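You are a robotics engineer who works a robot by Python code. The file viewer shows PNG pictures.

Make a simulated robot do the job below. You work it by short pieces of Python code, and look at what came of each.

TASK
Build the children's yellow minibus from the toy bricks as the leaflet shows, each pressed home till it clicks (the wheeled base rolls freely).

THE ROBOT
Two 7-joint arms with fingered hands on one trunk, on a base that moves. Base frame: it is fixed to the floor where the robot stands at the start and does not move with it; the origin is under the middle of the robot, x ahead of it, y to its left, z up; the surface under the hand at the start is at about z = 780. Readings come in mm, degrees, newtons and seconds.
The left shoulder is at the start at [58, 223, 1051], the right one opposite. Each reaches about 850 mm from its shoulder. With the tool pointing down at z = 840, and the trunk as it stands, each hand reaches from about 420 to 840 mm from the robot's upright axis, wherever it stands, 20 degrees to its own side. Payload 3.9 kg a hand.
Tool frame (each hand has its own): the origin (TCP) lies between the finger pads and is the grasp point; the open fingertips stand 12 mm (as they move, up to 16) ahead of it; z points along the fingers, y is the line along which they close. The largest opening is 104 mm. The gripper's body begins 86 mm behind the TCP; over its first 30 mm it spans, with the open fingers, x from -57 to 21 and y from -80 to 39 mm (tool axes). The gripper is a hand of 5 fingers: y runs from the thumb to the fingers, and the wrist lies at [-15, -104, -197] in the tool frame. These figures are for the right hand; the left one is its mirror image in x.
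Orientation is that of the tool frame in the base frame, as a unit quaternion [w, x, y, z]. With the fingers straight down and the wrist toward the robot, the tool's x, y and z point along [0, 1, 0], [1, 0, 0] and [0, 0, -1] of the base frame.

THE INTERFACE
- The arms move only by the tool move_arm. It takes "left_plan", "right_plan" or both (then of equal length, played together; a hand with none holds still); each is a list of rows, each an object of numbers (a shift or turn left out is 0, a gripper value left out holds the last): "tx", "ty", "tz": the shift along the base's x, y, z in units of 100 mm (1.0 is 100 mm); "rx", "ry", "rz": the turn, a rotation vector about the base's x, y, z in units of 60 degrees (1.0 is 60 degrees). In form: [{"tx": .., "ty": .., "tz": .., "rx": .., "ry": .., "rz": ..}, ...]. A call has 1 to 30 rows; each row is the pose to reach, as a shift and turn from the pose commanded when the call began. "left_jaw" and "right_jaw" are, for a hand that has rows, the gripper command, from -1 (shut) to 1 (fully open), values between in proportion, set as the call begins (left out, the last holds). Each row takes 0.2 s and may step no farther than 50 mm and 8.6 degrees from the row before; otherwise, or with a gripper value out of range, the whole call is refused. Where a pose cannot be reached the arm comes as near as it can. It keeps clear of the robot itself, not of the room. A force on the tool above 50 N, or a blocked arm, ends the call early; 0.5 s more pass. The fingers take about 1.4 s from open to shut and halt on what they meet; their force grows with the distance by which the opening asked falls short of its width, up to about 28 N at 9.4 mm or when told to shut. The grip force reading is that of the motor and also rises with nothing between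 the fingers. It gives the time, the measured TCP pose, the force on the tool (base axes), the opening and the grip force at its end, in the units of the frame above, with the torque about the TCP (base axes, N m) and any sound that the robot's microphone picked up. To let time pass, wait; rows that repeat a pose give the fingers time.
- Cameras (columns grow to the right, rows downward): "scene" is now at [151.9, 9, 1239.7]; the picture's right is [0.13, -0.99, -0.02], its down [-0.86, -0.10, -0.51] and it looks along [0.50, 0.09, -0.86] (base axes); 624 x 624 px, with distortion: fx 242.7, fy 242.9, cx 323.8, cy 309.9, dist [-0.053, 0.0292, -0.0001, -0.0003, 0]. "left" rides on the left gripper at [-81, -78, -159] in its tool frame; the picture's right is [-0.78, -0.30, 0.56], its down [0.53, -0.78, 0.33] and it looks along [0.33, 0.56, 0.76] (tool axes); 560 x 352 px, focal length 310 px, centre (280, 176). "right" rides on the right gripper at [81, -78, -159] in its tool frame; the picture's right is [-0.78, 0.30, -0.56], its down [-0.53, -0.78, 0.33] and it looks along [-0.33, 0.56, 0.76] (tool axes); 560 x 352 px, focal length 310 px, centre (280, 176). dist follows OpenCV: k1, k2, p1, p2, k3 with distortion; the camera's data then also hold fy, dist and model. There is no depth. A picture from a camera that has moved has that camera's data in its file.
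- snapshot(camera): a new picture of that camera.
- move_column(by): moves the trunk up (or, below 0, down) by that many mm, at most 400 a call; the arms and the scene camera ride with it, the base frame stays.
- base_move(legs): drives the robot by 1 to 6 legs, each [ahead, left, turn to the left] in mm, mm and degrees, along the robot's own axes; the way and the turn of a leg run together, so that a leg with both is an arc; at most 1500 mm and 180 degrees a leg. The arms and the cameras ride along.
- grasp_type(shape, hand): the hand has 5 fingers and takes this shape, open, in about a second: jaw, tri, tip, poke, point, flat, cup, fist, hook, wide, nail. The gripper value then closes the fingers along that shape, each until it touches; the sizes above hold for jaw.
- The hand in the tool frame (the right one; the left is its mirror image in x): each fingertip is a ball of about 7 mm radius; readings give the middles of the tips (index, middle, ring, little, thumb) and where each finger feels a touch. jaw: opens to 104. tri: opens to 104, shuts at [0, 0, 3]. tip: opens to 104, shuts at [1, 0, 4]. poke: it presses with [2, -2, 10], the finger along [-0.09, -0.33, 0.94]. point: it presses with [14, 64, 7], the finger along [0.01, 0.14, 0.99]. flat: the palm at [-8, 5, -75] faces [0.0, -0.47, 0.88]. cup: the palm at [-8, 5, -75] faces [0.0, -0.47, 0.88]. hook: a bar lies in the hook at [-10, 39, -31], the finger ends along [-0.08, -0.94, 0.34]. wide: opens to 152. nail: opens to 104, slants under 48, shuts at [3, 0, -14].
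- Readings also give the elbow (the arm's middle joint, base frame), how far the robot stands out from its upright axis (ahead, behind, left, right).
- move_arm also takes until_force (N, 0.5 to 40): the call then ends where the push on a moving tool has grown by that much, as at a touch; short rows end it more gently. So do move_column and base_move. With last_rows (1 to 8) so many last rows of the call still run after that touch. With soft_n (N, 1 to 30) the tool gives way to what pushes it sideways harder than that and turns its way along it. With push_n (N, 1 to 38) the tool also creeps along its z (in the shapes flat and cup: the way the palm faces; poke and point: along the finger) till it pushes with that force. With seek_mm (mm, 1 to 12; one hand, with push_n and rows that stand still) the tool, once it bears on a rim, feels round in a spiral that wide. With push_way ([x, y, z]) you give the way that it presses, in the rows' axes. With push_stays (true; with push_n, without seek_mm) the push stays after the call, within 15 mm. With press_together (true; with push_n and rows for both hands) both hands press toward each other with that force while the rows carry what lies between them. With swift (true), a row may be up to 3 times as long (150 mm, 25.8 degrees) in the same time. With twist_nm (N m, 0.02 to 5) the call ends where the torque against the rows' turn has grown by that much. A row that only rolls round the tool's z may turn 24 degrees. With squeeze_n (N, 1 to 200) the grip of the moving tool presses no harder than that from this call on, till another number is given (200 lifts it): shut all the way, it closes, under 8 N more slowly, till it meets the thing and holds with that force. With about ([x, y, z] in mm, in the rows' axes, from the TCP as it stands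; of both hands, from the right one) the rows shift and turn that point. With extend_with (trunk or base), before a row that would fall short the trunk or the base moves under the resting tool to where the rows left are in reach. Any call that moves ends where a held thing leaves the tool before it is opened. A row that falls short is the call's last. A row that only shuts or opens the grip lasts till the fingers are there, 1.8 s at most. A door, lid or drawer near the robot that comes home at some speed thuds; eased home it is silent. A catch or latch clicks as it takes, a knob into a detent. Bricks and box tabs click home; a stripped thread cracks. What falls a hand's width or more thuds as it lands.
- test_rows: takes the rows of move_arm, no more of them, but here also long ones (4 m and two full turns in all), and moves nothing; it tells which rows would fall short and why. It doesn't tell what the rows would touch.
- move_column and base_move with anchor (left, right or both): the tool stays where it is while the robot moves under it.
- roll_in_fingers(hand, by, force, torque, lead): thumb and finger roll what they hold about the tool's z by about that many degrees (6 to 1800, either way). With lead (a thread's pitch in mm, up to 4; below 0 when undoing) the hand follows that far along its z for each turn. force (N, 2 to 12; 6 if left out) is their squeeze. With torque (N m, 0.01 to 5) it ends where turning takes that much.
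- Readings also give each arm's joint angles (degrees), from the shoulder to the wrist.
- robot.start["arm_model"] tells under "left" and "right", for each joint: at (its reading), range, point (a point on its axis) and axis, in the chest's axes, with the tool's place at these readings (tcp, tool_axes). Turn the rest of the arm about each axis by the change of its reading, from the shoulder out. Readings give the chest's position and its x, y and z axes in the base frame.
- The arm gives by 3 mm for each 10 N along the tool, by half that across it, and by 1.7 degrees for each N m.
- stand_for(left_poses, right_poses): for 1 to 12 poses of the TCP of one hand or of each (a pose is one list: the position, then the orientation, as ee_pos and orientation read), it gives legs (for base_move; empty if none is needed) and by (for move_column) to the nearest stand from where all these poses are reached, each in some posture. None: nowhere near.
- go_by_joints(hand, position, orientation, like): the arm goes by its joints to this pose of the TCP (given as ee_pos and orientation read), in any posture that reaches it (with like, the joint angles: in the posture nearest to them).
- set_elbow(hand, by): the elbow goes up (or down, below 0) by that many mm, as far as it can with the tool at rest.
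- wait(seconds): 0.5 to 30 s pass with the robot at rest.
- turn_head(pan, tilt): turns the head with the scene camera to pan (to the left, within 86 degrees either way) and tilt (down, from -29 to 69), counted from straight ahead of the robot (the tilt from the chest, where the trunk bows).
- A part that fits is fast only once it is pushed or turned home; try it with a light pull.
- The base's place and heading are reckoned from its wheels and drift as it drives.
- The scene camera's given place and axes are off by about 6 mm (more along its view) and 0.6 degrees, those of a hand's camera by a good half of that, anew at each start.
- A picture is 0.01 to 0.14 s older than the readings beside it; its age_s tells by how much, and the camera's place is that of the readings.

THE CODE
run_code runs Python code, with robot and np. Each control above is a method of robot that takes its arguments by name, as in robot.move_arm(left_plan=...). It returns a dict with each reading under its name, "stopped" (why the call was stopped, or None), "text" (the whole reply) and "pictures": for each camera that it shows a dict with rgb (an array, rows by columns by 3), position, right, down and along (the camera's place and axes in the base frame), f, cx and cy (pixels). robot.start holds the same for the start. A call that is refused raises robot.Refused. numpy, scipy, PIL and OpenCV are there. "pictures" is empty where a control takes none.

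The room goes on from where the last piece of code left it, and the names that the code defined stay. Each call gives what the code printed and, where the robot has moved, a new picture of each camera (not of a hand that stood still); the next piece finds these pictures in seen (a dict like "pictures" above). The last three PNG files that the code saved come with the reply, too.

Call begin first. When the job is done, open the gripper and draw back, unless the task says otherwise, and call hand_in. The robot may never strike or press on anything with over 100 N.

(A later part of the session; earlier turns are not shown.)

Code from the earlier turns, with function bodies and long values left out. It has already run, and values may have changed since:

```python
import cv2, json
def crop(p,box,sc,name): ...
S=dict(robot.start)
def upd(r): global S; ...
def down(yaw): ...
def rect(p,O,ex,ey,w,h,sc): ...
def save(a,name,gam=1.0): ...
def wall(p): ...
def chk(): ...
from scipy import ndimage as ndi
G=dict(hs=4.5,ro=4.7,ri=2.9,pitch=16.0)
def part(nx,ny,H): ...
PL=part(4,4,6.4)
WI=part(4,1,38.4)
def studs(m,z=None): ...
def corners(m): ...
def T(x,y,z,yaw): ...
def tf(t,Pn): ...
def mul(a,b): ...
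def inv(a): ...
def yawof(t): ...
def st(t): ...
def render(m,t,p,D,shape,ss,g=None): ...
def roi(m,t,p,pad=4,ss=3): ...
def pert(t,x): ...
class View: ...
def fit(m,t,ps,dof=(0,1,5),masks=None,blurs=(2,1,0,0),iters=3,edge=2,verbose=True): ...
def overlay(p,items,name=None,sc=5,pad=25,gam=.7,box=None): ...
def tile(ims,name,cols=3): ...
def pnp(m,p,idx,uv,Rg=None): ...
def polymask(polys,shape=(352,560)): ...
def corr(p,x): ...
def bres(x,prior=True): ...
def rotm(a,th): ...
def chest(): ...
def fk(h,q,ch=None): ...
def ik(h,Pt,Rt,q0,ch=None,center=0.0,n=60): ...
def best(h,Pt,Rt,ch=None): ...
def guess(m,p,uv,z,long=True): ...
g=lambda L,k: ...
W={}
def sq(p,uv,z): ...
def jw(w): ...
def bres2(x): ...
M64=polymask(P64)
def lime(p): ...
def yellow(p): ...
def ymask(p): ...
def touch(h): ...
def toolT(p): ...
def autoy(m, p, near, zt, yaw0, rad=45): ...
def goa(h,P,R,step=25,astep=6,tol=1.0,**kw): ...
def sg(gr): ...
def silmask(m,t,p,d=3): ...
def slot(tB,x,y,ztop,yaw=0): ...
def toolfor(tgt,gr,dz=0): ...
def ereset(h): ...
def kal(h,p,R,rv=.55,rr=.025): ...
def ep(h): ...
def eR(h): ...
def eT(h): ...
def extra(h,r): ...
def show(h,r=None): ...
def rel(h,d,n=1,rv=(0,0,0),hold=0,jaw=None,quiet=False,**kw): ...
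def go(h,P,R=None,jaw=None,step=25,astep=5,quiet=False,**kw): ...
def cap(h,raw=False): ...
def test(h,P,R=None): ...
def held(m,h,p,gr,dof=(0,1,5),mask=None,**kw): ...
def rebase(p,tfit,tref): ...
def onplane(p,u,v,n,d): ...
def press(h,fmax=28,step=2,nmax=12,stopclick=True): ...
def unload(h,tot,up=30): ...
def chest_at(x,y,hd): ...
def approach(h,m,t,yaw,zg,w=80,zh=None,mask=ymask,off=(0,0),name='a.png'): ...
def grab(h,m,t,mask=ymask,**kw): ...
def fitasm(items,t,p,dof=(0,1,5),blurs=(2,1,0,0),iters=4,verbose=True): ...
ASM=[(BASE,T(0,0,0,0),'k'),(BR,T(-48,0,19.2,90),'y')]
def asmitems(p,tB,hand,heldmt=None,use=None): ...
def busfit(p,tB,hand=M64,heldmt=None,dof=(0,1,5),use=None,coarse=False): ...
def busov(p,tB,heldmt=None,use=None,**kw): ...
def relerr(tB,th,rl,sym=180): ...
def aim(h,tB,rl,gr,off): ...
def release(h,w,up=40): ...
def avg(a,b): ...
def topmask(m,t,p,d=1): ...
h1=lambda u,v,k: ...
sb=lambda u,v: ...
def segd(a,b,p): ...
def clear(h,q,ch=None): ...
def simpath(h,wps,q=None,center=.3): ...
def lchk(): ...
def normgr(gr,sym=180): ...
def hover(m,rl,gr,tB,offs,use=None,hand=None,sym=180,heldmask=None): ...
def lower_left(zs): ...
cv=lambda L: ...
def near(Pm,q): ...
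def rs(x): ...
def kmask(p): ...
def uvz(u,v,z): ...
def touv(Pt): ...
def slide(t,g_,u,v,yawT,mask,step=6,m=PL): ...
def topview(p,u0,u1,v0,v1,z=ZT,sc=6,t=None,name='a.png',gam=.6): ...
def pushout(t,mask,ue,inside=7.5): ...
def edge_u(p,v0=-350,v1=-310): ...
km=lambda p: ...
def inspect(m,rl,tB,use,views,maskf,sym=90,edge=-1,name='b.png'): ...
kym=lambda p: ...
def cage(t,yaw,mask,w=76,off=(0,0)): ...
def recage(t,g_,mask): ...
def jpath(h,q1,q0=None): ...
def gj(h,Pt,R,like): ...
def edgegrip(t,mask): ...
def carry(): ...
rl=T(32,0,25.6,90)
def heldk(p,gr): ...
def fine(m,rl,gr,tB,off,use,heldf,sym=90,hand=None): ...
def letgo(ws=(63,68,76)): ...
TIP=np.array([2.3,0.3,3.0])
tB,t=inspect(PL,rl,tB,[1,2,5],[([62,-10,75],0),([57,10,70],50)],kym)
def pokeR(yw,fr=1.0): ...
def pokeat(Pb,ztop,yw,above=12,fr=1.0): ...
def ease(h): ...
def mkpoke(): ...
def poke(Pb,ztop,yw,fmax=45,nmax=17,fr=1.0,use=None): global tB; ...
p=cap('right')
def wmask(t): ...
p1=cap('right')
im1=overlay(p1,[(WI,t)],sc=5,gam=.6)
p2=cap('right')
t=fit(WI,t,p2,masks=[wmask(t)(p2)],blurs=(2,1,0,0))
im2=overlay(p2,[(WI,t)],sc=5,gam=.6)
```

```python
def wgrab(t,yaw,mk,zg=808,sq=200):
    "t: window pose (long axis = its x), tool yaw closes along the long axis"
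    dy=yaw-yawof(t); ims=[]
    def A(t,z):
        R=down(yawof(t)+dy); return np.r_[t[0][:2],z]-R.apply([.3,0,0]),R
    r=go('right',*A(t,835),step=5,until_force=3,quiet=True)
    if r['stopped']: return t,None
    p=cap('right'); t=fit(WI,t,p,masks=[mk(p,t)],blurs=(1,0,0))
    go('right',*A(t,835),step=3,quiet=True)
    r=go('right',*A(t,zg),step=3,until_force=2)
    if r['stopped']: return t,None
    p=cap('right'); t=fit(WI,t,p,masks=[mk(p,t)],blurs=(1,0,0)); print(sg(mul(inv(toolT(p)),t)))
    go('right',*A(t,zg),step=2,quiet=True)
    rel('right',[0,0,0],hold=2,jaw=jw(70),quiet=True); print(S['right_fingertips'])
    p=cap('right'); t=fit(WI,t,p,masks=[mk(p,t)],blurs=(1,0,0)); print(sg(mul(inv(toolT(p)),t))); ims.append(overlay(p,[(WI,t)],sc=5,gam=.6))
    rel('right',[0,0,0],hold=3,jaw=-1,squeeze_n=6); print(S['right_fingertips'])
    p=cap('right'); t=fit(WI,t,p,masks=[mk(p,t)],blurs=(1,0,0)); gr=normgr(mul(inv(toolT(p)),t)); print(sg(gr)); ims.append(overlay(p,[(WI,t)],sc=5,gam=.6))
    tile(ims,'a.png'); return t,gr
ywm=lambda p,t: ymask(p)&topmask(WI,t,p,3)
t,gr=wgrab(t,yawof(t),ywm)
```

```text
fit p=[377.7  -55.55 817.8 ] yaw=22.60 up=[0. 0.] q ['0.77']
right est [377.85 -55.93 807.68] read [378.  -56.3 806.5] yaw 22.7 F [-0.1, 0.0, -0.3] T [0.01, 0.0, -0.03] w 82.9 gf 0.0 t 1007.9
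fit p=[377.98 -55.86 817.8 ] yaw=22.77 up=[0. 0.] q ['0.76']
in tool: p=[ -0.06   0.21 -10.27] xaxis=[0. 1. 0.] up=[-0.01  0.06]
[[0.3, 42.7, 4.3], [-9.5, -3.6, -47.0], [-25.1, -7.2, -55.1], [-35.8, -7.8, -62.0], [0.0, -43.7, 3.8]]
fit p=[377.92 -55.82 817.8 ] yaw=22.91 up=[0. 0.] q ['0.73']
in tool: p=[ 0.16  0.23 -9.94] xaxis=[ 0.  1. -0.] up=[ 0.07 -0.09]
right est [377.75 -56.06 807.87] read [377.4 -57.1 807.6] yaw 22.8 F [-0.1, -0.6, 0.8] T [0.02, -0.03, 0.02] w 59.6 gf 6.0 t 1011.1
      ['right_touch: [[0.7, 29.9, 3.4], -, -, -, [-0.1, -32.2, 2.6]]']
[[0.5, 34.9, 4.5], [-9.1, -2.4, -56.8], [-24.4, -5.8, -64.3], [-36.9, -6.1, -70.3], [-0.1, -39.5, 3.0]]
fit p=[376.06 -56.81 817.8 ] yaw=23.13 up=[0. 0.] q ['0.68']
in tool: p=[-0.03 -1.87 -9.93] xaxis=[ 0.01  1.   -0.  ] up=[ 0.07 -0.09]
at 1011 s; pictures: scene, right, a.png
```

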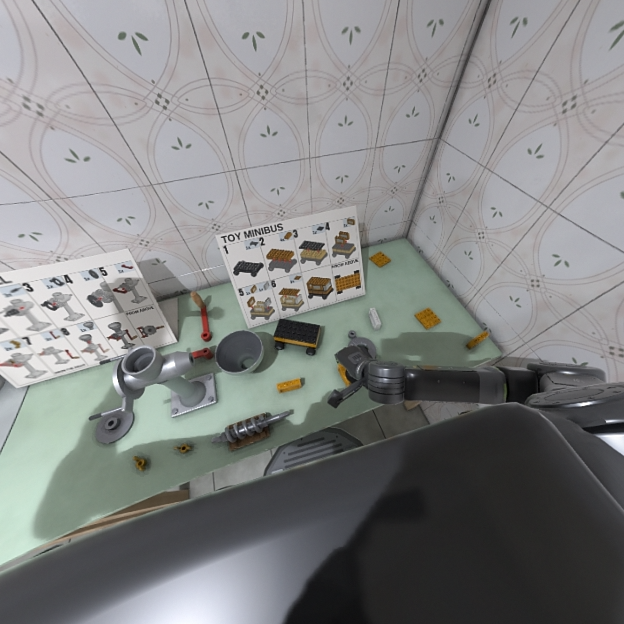

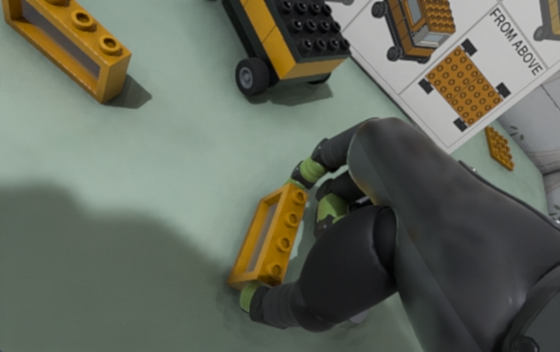

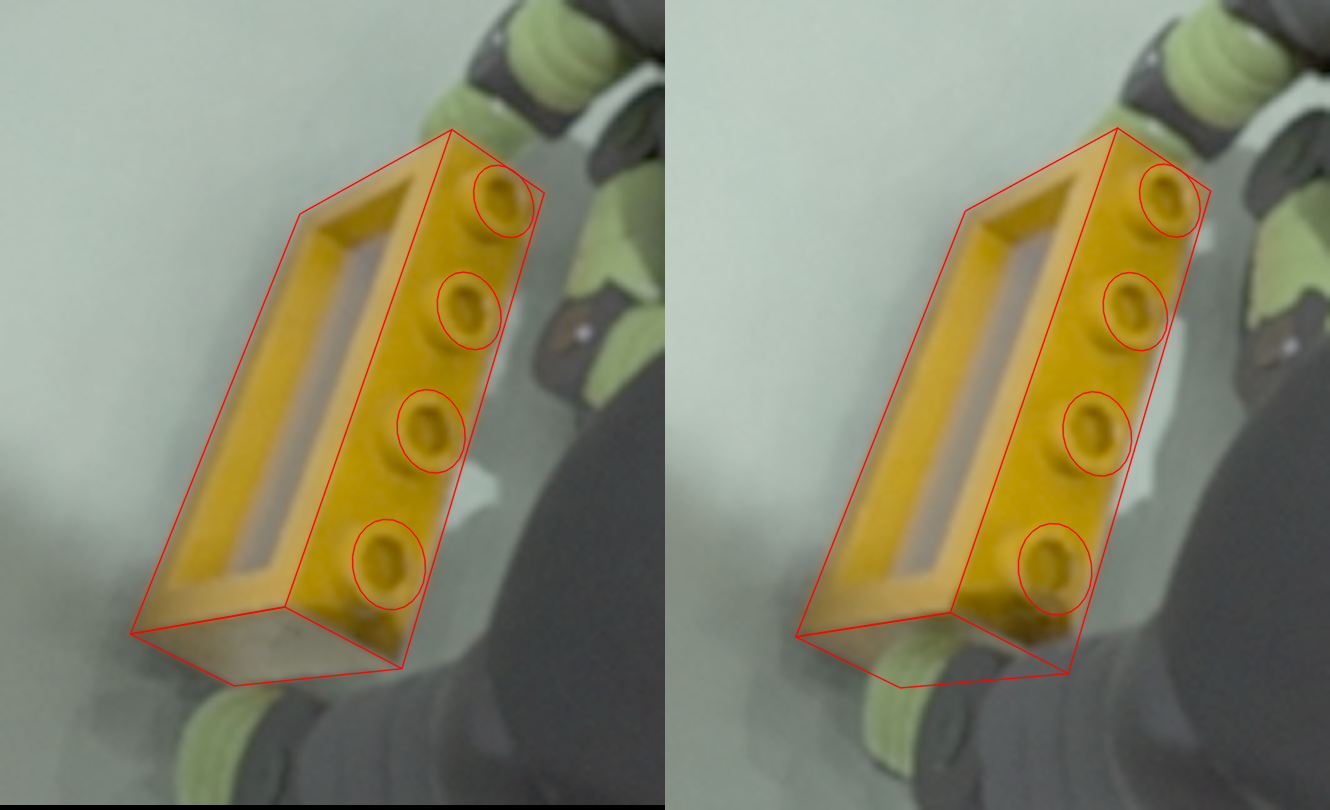

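```python
rel('right',[0,0,0],hold=2,jaw=-1,squeeze_n=14); print(S['right_fingertips'])
p0=cap('right')
rel('right',[0,0,12],n=6); p=cap('right')
print(G)
```

```text
right est [377.75 -56.06 807.87] read [377.4 -57.1 807.6] yaw 22.8 F [-0.2, -0.3, 1.0] T [0.03, 0.02, -0.04] w 57.9 gf 13.8 t 1011.9
      ['right_touch: [[-0.5, 29.9, 3.7], -, -, -, [1.5, -34.4, 2.9]]']
[[0.5, 34.4, 4.0], [-8.6, -2.4, -59.1], [-25.3, -4.1, -65.1], [-36.8, -5.4, -69.4], [0.9, -38.0, 3.0]]
right est [377.99 -56.08 819.73] read [379.1 -56.2 819.1] yaw 22.8 F [-0.6, 0.1, 0.0] T [0.0, 0.0, 0.01] w 56.7 gf 14.0 t 1013.5
      ['right_touch: [[-1.4, 29.8, 4.6], -, -, -, [-0.3, -32.7, 3.1]]']
{'hs': 4.5, 'ro': 4.7, 'ri': 2.9, 'pitch': 16.0}
at 1013 s; pictures: scene, right
```

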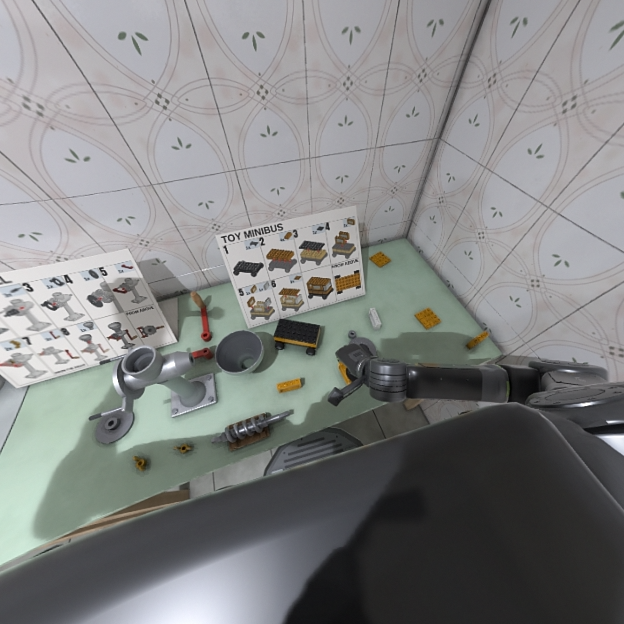

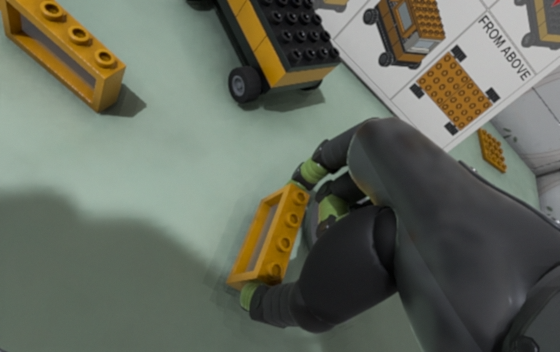

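```python
_render0=render
WG={'fw':5.,'ft':6.,'fb':6.,'dg':7.}
def render(m,t,p,D,shape,ss,g=None):
    F=_render0(m,t,p,D,shape,ss,g)
    if m['ny']!=1: return F
    M=t[1].as_matrix(); o=((p['position']-t[0])@M).astype('f4'); d=(D@M.astype('f4'))
    a,b,H=31.9,7.9,m['H']; lab=np.zeros(len(d),'i1')
    if abs(o[1])>b:
        sgn=np.sign(o[1]); tt=(sgn*b-o[1])/d[:,1]; xx=o[0]+tt*d[:,0]; zz=o[2]+tt*d[:,2]
        ax,z1,z0=a-WG['fw'],-WG['ft'],-H+WG['fb']
        k=(abs(xx)<ax)&(zz<z1)&(zz>z0)
        tg=(sgn*(b-WG['dg'])-o[1])/d[:,1]; tz=(z0-o[2])/d[:,2]; tx=(np.sign(d[:,0])*ax-o[0])/d[:,0]
        w=np.argmin(np.stack([tg,tz,tx]),0); lab[k]=w[k]+1
    h,w_=shape
    X=np.stack([cv2.resize((lab==i).astype('f4').reshape(h*ss,w_*ss),(w_,h),interpolation=cv2.INTER_AREA) for i in (1,2,3)],-1)
    F[...,3]-=X.sum(-1)
    return np.concatenate([F,X],-1)
from scipy.optimize import minimize
def wfree(p): # not fingers / hand
    a=p['rgb'].astype(float); dark=(a.max(-1)<70)&~yellow(p)
    return ~ndi.binary_dilation(ndi.binary_opening(lime(p)&(a[...,1]>a[...,2]*1.6)|dark,iterations=1),iterations=2)
tw=fit(WI,T(376.4,-55.25,817.8,22.6),p2,masks=[wfree(p2)],blurs=(1,0,0))
for rep in range(2):
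    v=View(WI,tw,p2,0,wfree(p2)); v.res(tw,rew=True)
    def cost(x):
        WG.update(zip(['fw','ft','fb','dg'],x)); return np.sum(v.res(tw)**2)
    o=minimize(cost,list(WG.values()),method='Powell',options={'xtol':.05,'maxfev':150}); cost(o.x); print(WG)
    tw=fit(WI,tw,p2,masks=[wfree(p2)],blurs=(0,0))
print(st(fit(WI,tw,p2,masks=[wfree(p2)],blurs=(0,0),dof=(0,1,3,4,5))))
ims=[overlay(p2,[(WI,tw)],sc=6,gam=.6,pad=12)]
for pp in (p0,p):
    th=fit(WI,mul(toolT(pp),gr),pp,masks=[wfree(pp)],blurs=(1,0,0),iters=5); print(sg(mul(inv(toolT(pp)),th)))
    th=fit(WI,th,pp,masks=[wfree(pp)],blurs=(0,0),iters=5,dof=(0,1,3,4,5)); print(sg(mul(inv(toolT(pp)),th)))
    ims.append(overlay(pp,[(WI,th)],sc=6,gam=.6,pad=12))
tile(ims,'a.png')
```

```text
fit p=[376.48 -55.46 817.8 ] yaw=22.39 up=[0. 0.] q ['0.85']
{'fw': np.float64(5.320782312658576), 'ft': np.float64(5.369884517244744), 'fb': np.float64(7.040653298531128), 'dg': np.float64(6.3150870304862865)}
fit p=[376.48 -55.46 817.8 ] yaw=22.39 up=[0. 0.] q ['0.86']
{'fw': np.float64(5.329660075481383), 'ft': np.float64(5.368798833033459), 'fb': np.float64(7.053992116880031), 'dg': np.float64(6.276641747399345)}
fit p=[376.48 -55.46 817.8 ] yaw=22.39 up=[0. 0.] q ['0.86']
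fit p=[376.47 -55.44 817.8 ] yaw=22.34 up=[0.29 0.3 ] q ['0.86']
p=[376.47 -55.44 817.8 ] yaw=22.34 up=[0.29 0.3 ]
fit p=[375.58 -56.13 817.8 ] yaw=22.62 up=[0. 0.] q ['0.78']
in tool: p=[ 0.78 -2.04 -9.93] xaxis=[-0.  1. -0.] up=[ 0.07 -0.09]
fit p=[375.55 -56.09 817.8 ] yaw=22.64 up=[-0.31  0.12] q ['0.78']
in tool: p=[ 0.83 -2.06 -9.93] xaxis=[-0.    1.   -0.01] up=[ 0.3  -0.33]
fit p=[376.41 -56.72 829.57] yaw=22.30 up=[ 0.06 -0.02] q ['0.81']
in tool: p=[ 0.05 -1.74 -9.93] xaxis=[-0.01  1.   -0.  ] up=[ 0.06 -0.1 ]
fit p=[376.37 -56.68 829.57] yaw=22.30 up=[-0.2   0.17] q ['0.82']
in tool: p=[ 0.1  -1.76 -9.93] xaxis=[-0.01  1.   -0.01] up=[ 0.34 -0.26]
at 1013 s; pictures: a.png
```

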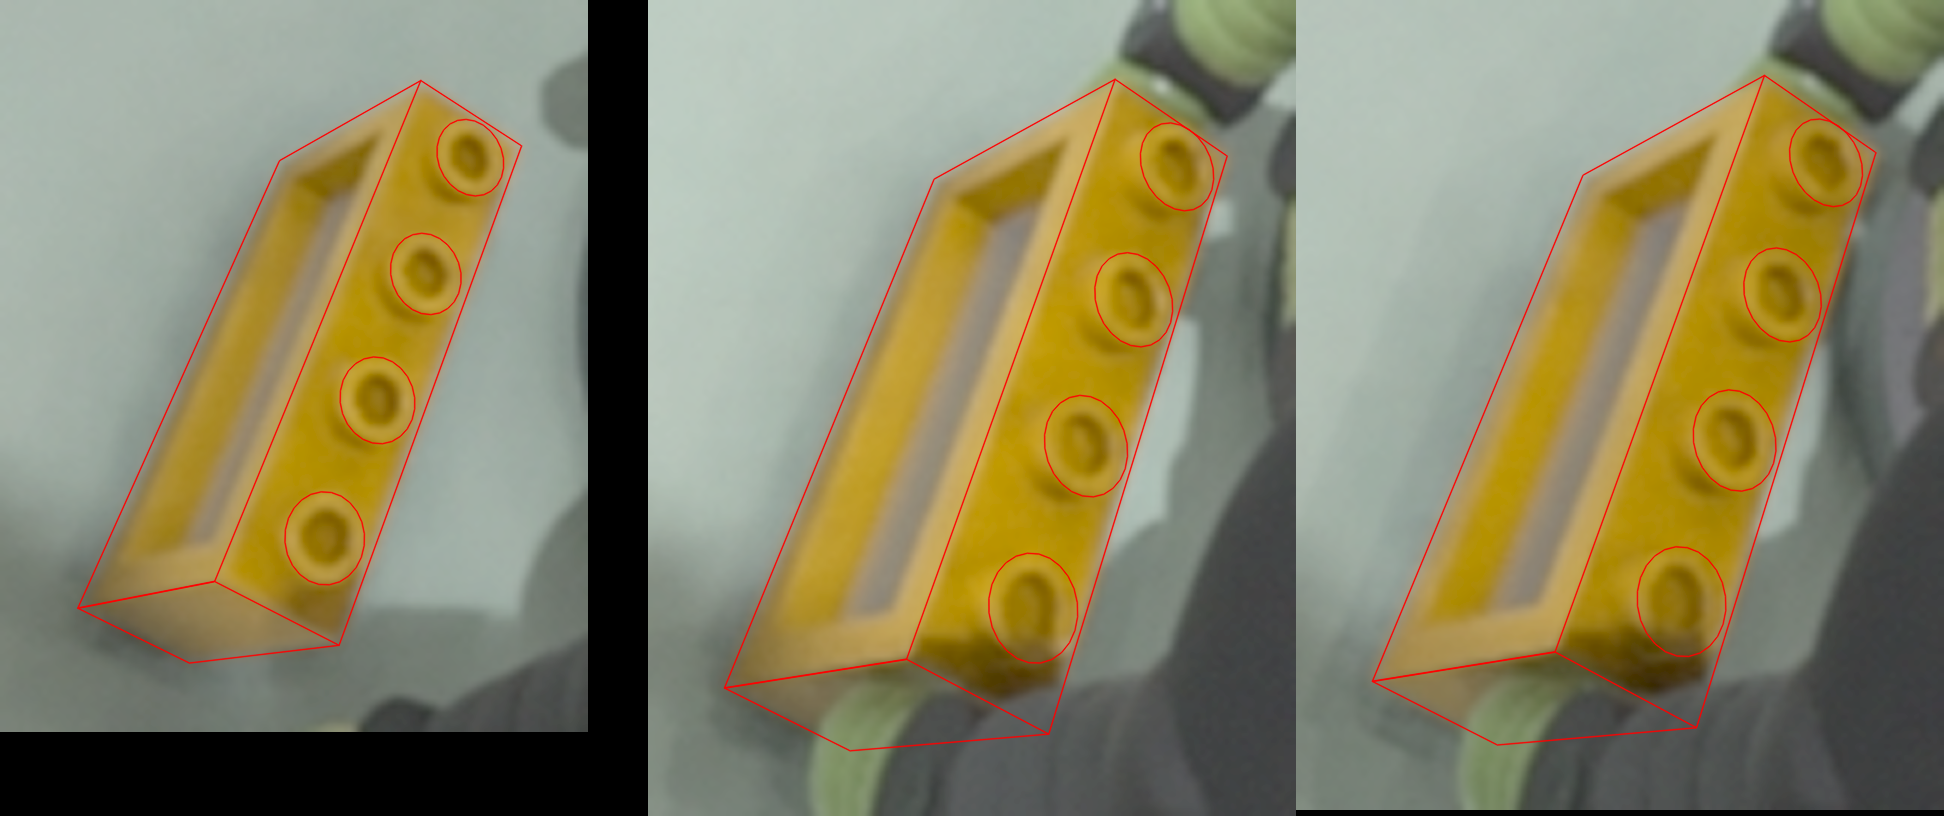

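```python
gr=(np.array([0.1,-1.75,-9.93]),gr[1])
def heldw(p,gr,dof=(0,1,5)):
    t0=mul(toolT(p),gr); t=fit(WI,t0,p,masks=[wfree(p)],blurs=(1,0,0),iters=4,dof=dof,verbose=False); g2=mul(inv(toolT(p)),t); print('held',sg(g2)); return t,g2
th,gr=heldw(p,gr); W.pop('w3',None)
rl=T(0,24,64.0,180)
go('right',[385,-52,895],step=8,quiet=True)
go('right',[470,10,900],down(60),step=12,astep=4,quiet=True); print(S['right_joint angles'])
Pa,Ra=aim('right',tB,rl,gr,[15,0,32]); print(Pa,test('right',Pa,Ra))
go('right',Pa,Ra,step=10,astep=4); print(S['right_joint angles']); chk()
p=cap('right'); th,gr=heldw(p,gr); tB=busfit(p,tB,heldmt=(WI,th),use=[1,2,3,4,5,6],coarse=True); relerr(tB,th,rl); save(busov(p,tB,(WI,th),use=[5,6]),'a.png')
```

```text
held in tool: p=[ 0.05 -1.74 -9.93] xaxis=[-0.01  1.   -0.  ] up=[ 0.06 -0.1 ]
[42.1, 47.3, -66.2, 118.7, 44.9, -57.1, 19.7]
[524.33  58.91 897.67] every row is in reach
right est [523.96  58.36 898.08] read [523.6  57.8 898.5] yaw 74.8 F [0.1, 0.7, 0.7] T [0.03, 0.03, -0.01] w 56.5 gf 13.5 t 1021.4
      ['right_touch: [[-0.6, 30.5, 3.5], -, -, -, [1.0, -33.7, 3.3]]']
[51.4, 37.3, -68.7, 99.4, 64.8, -54.1, -7.9]
  elbow [386.7, -323.1, 1101.2] wall 224
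held in tool: p=[ 0.41 -1.76 -9.93] xaxis=[ 0.  1. -0.] up=[ 0.06 -0.09]
asm p=[506.63  79.13 811.6 ] yaw=-104.24 up=[ 0. -0.] q ['0.84/4617', '0.84/7498']
  part minus slot (bus frame): [17.43 -2.41 32.26] dyaw -0.87 tilt [0.02 0.09]
at 1021 s; pictures: scene, right, a.png
```

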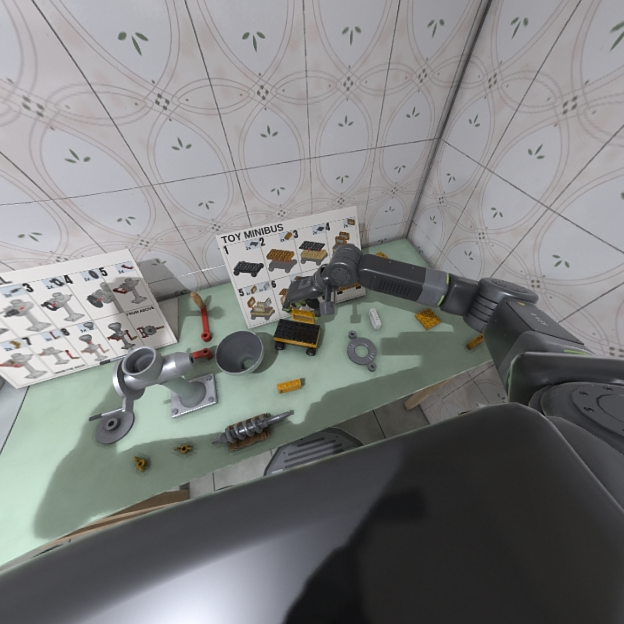

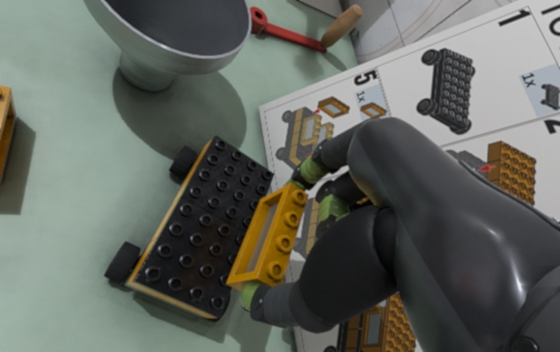

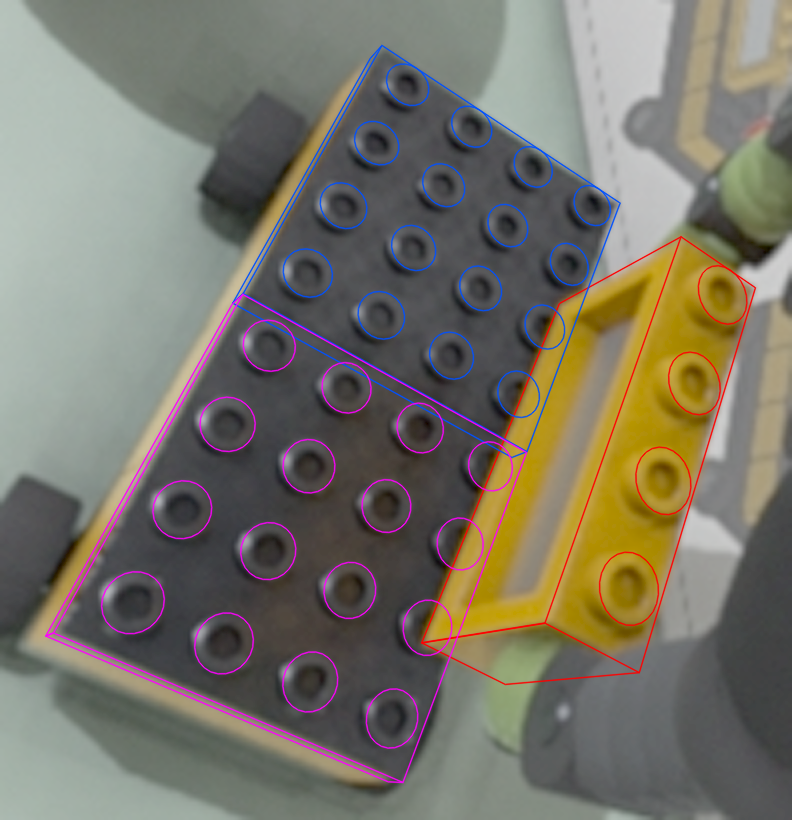

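```python
ims=[]
def fine(m,rl,gr,tB,off,use,heldf,sym=90,hand=None,step=1.5):
    r=go('right',*aim('right',tB,rl,gr,off),step=step,astep=2,until_force=3,quiet=True)
    p=cap('right'); th,gr=heldf(p,gr); tB=busfit(p,tB,hand=M64 if hand is None else hand,heldmt=(m,th),use=use); d,dy=relerr(tB,th,rl,sym); return tB,gr,p,d,dy
for off,stp in [([0,0,20],5),([0,0,10],2.5),([0,0,7],1.5)]:
    tB,gr,p,d,dy=fine(WI,rl,gr,tB,off,[5,6],heldw,180,step=stp)
save(busov(p,tB,(WI,mul(toolT(p),gr)),use=[5,6],sc=5),'a.png'); show('right')
```

```text
held in tool: p=[ 0.42 -1.77 -9.93] xaxis=[ 0.  1. -0.] up=[ 0.06 -0.09]
asm p=[506.88  79.58 811.6 ] yaw=-104.31 up=[ 0. -0.] q ['0.81/5269', '0.82/9472']
  part minus slot (bus frame): [ 0.3  -0.25 20.01] dyaw 0.18 tilt [-0.03 -0.15]
held in tool: p=[ 0.47 -1.76 -9.93] xaxis=[ 0.  1. -0.] up=[ 0.07 -0.09]
asm p=[506.88  78.89 811.6 ] yaw=-104.08 up=[ 0. -0.] q ['0.81/5189', '0.81/9950']
  part minus slot (bus frame): [-1.02 -0.17 10.25] dyaw -0.13 tilt [-0.07  0.07]
held in tool: p=[ 0.49 -1.77 -9.93] xaxis=[ 0.  1. -0.] up=[ 0.07 -0.09]
asm p=[506.9   78.95 811.6 ] yaw=-104.03 up=[ 0. -0.] q ['0.82/5221', '0.83/9960']
  part minus slot (bus frame): [0.2  0.15 7.22] dyaw -0.16 tilt [-0.06  0.07]
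right est [531.16  74.47 872.88] read [531.2  74.9 873.9] yaw 75.6 F [-0.4, 0.8, -1.4] T [0.03, 0.02, 0.0] w 56.5 gf 14.5 t 1025.5
at 1025 s; pictures: scene, right, a.png
```

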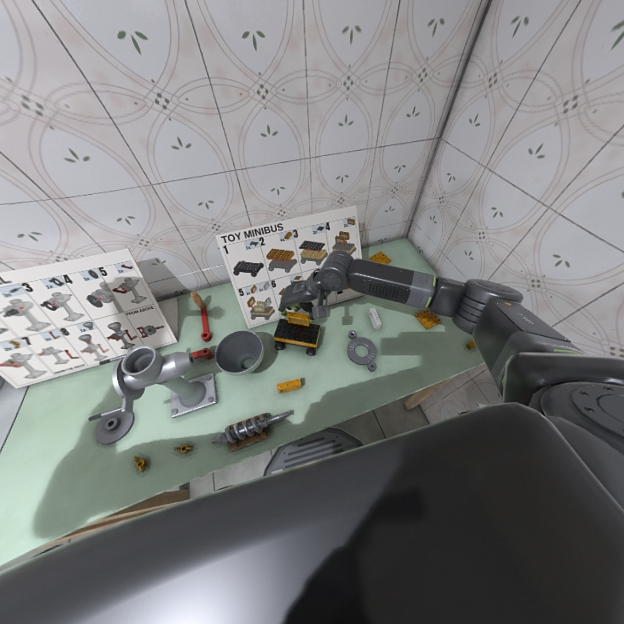

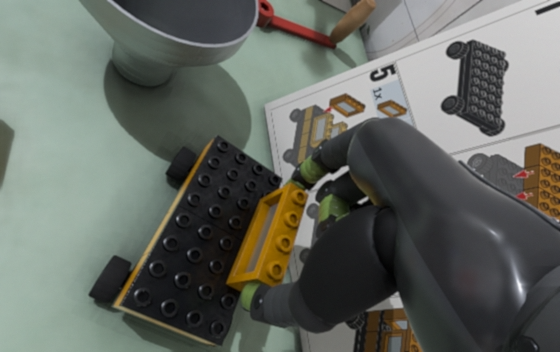

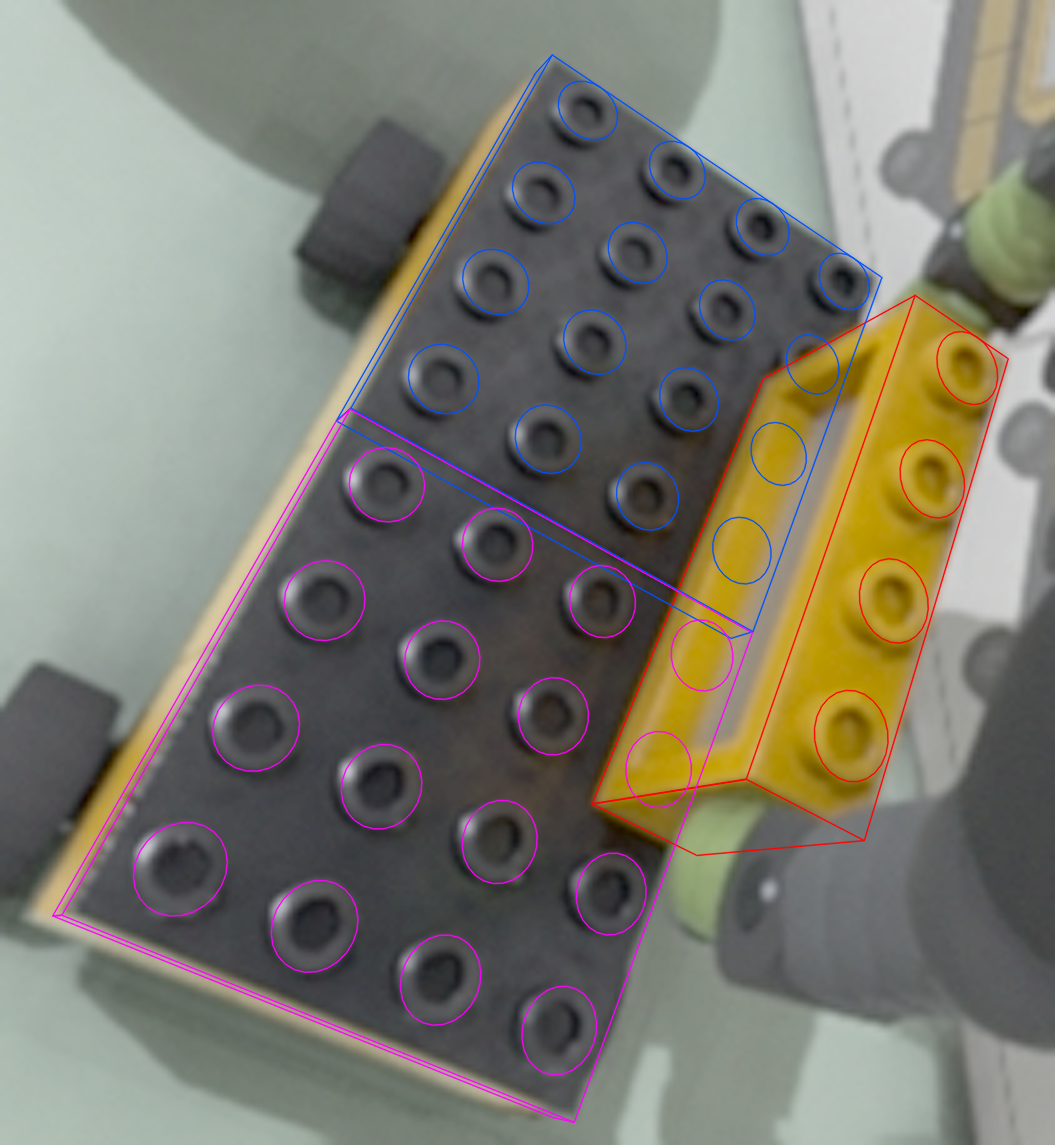

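```python
r=rel('right',[0,0,-6],n=10,until_force=2.5)
p=cap('right'); th,g2=heldw(p,gr); tB=busfit(p,tB,heldmt=(WI,th),use=[5,6]); d,dy=relerr(tB,th,rl)
if np.abs(d[:2]).max()<1.0 and d[2]<4.6:
    print(press('right',fmax=15,step=1.5,nmax=9))
    p=cap('right'); th,g2=heldw(p,gr,dof=(0,1,3,4,5)); tB=busfit(p,tB,heldmt=(WI,th),use=[5,6],dof=(0,1,2,5)); d,dy=relerr(tB,th,rl); tB=(np.r_[tB[0][:2],811.6],tB[1])
save(busov(p,tB,(WI,th),use=[5,6],sc=5),'a.png')
```

```text
right est [531.36  74.39 869.4 ] read [532.3  74.  869.4] yaw 75.6 F [-0.1, 0.5, 1.0] T [0.01, 0.0, -0.01] w 56.5 gf 14.0 t 1027.9
      ["stopped in row 10 (right hand): the force on the tool changed by as much as was asked; the commanded pose now lies on the row's line, as far along as the tool got", 'right_touch: [[0.1, 29.9, 4.1], -, -, -, [0.5, -32.7, 3.1]]']
held in tool: p=[ 0.31 -1.76 -9.93] xaxis=[ 0.  1. -0.] up=[ 0.07 -0.09]
asm p=[507.71  79.8  811.6 ] yaw=-104.07 up=[ 0. -0.] q ['0.82/5278', '0.80/9936']
  part minus slot (bus frame): [1.   0.21 4.04] dyaw -0.17 tilt [-0.07  0.13]
at 1028 s; pictures: scene, right, a.png
```

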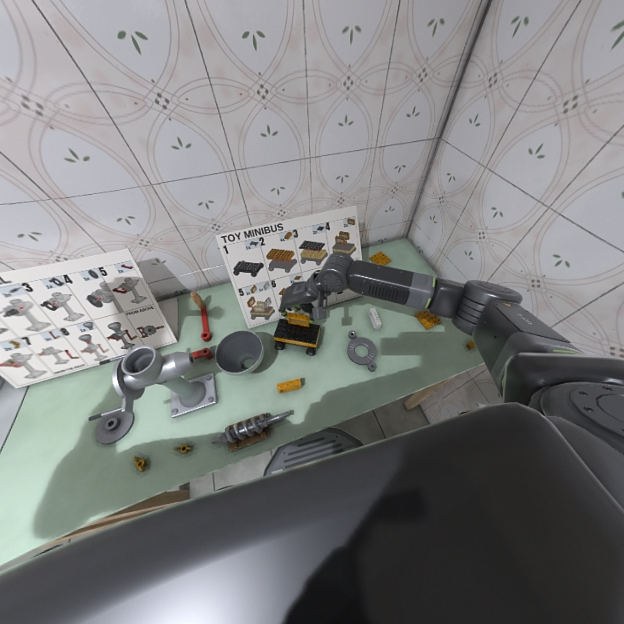

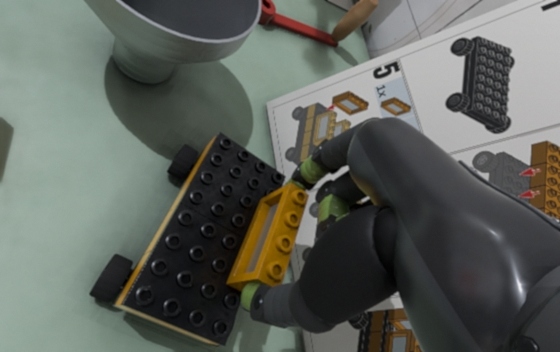

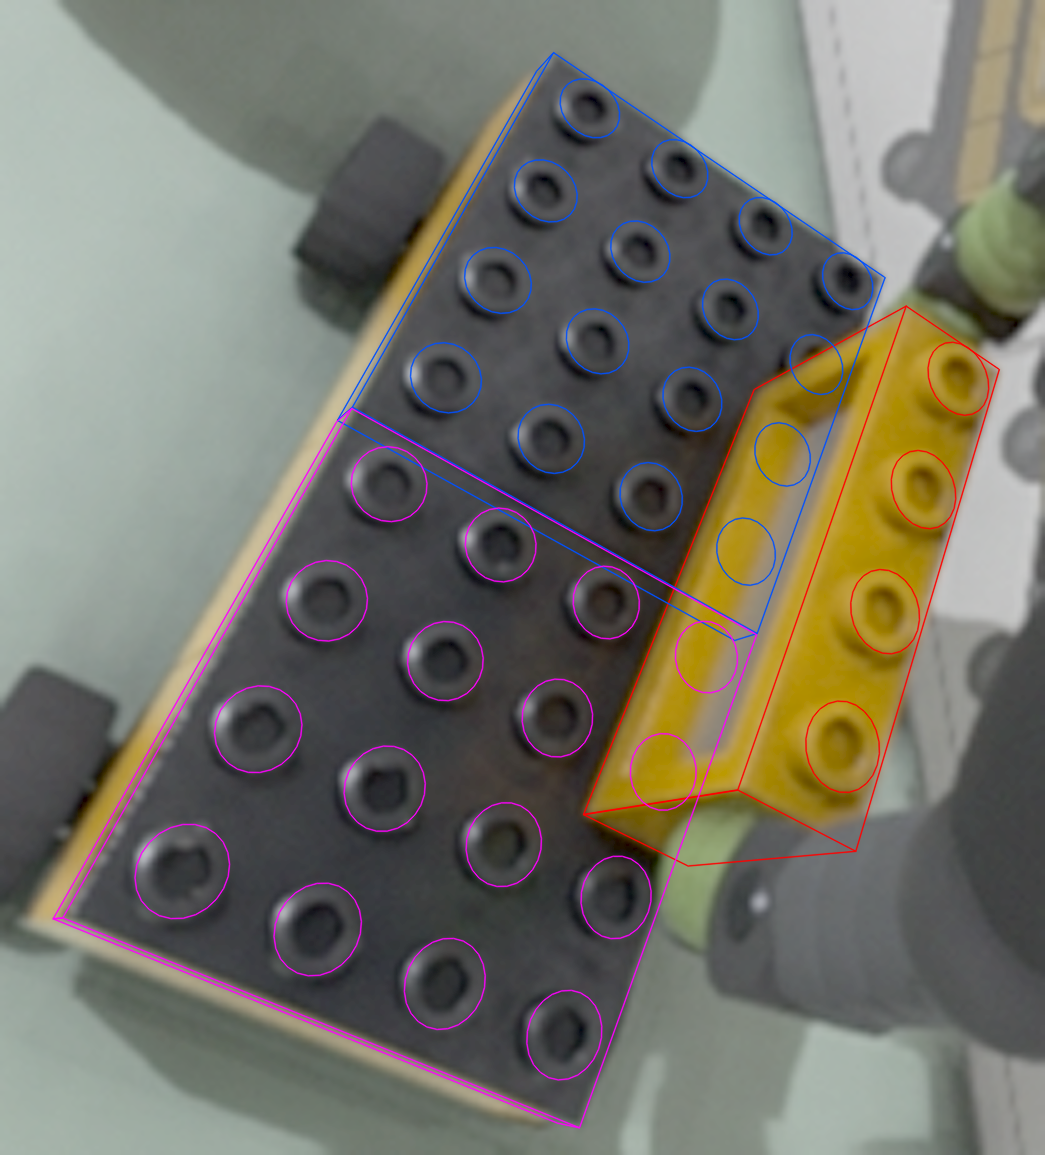

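```python
def state(p,gr,use,dof=(0,1,3,4,5)):
    th,g2=heldw(p,gr,dof=dof); t1=busfit(p,tB,heldmt=(WI,th),use=use,dof=(0,1,2,5)); d,dy=relerr(t1,th,rl); return th,t1,d
th,t1,d=state(p,gr,[5,6])
print(press('right',fmax=6,step=1.5,nmax=4))
p=cap('right'); th,t1,d=state(p,gr,[5,6])
save(busov(p,t1,(WI,th),use=[5,6],sc=5),'a.png')
```

```text
held in tool: p=[ 0.33 -1.74 -9.93] xaxis=[ 0.01  1.   -0.01] up=[ 0.22 -0.27]
asm p=[507.68  79.74 811.74] yaw=-104.06 up=[ 0. -0.] q ['0.83/5169', '0.81/9951']
  part minus slot (bus frame): [0.93 0.2  3.89] dyaw -0.08 tilt [ 0.1  -0.03]
1.5 [531.8  74.3 869.1] [0.9, 0.0, 2.5] [0.03, 0.0, 0.01] [0.0, 34.1, 3.7] ['right_touch: [[0.1, 29.2, 4.5], -, -, -, [0.5, -33.2, 3.8]]']
3.0 [530.8  74.6 869.1] [0.8, 0.6, 3.8] [0.02, -0.01, -0.05] [0.0, 34.1, 3.7] ['right_touch: [[-0.2, 29.8, 4.2], -, -, -, [0.2, -32.5, 2.2]]']
4.5 [530.6  74.4 868.9] [1.7, -0.2, 5.9] [-0.02, 0.0, 0.0] [-0.5, 33.9, 4.3] ['right_touch: [[-0.6, 29.6, 3.9], -, -, -, [0.2, -33.1, 3.5]]']
6.0 [531.1  75.6 867.8] [1.7, 0.5, 8.3] [0.01, -0.03, -0.02] [-0.5, 33.9, 4.3] ['right_touch: [[-1.3, 29.5, 3.5], -, -, -, [-0.3, -32.7, 2.9]]']
(False, 6.0)
held in tool: p=[-0.32 -1.32 -9.93] xaxis=[ 0.01  1.   -0.01] up=[ 0.22 -0.46]
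asm p=[508.21  79.86 806.44] yaw=-104.44 up=[ 0. -0.] q ['0.83/5011', '0.82/10017']
  part minus slot (bus frame): [0.59 0.38 3.2 ] dyaw 0.23 tilt [ 0.29 -0.03]
at 1030 s; pictures: scene, a.png
```

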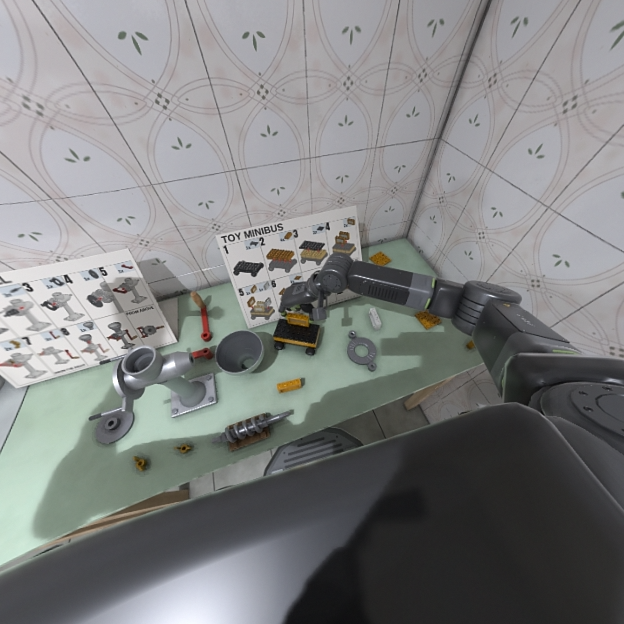

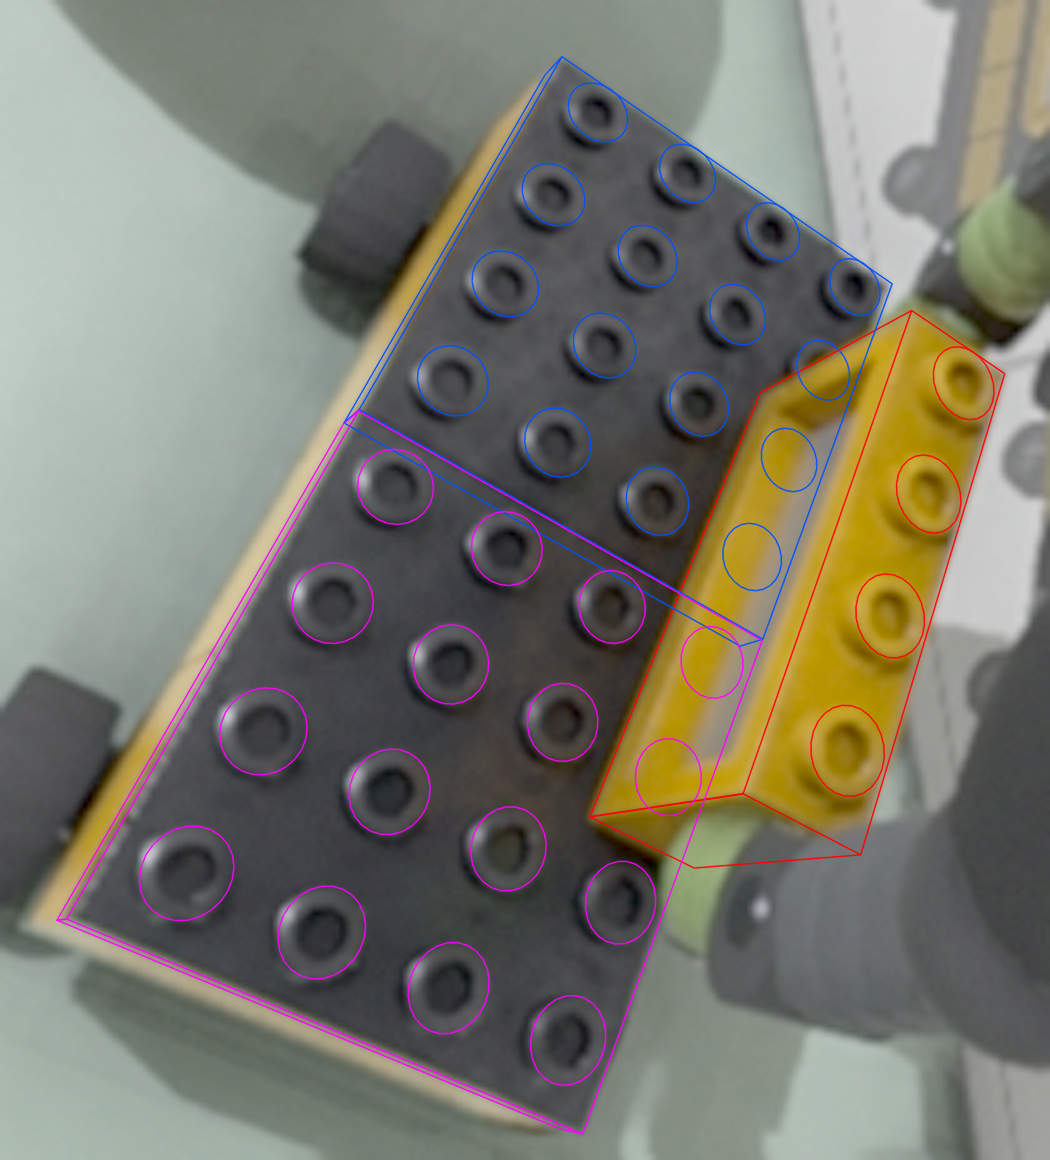

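```python
print(press('right',fmax=16,step=1.5,nmax=8))
p=cap('right'); tB0=tB; tB=t1; th,t1,d=state(p,gr,[5,6]); tB=tB0
save(busov(p,t1,(WI,th),use=[5,6],sc=5),'a.png')
```

```text
1.5 [531.6  75.5 867.8] [-0.3, -0.4, 11.7] [-0.05, 0.02, 0.0] [-0.5, 33.9, 4.3] ['right_touch: [[-0.8, 29.7, 3.8], -, -, -, [-0.3, -32.6, 3.1]]']
3.0 [531.8  76.5 868.6] [1.1, -0.4, 12.9] [-0.07, -0.01, 0.03] [-0.5, 33.9, 4.3] ['right_touch: [[-1.3, 29.6, 4.0], -, -, -, [-1.2, -33.0, 3.2]]']
4.5 [531.8  76.3 868.3] [0.5, -0.9, 14.0] [-0.04, 0.02, 0.0] [-0.5, 33.9, 4.3] ['right_touch: [[-1.7, 29.7, 4.0], -, -, -, [0.5, -33.1, 2.7]]']
6.0 [532.4  77.3 868.1] [0.8, 0.1, 15.5] [0.02, -0.01, 0.03] [-0.5, 33.9, 4.3] ['right_touch: [[-1.4, 30.5, 4.4], -, -, -, [-0.3, -33.3, 3.0]]']
7.5 [532.4  76.  858.1] [0.0, 0.2, 7.6] [0.0, 0.03, -0.03] [-0.3, 30.9, 3.9] ['right_touch: [[-0.1, 29.4, 3.4], -, -, -, [-0.3, -33.3, 2.5]]']
9.0 [531.   76.2 858.5] [-0.3, 0.0, 7.3] [0.06, 0.01, 0.0] [-0.3, 30.9, 3.9] ['right_touch: [[-0.3, 31.1, 4.3], -, -, -, [0.1, -32.8, 3.5]]']
10.5 [532.2  76.8 858. ] [-0.6, -0.4, 9.2] [-0.01, 0.02, 0.0] [-0.3, 30.9, 3.9] ['right_touch: [[-0.7, 31.1, 4.4], -, -, -, [0.5, -33.4, 3.2]]']
12.0 [532.   75.8 858.3] [0.5, -0.1, 10.7] [-0.01, -0.03, -0.02] [-0.3, 30.9, 3.9] ['right_touch: [[0.3, 31.2, 3.6], -, -, -, [-0.6, -32.9, 2.4]]']
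(False, 12.0)
held in tool: p=[ 0.79 -1.52 -9.93] xaxis=[-0.02  1.   -0.01] up=[-2.49 -0.52]
asm p=[508.22  80.24 805.04] yaw=-104.48 up=[ 0. -0.] q ['0.85/4907', '0.82/9948']
  part minus slot (bus frame): [ 1.14 -0.66 -7.4 ] dyaw -1.09 tilt [0.35 2.68]
at 1035 s; pictures: scene, right, a.png
```

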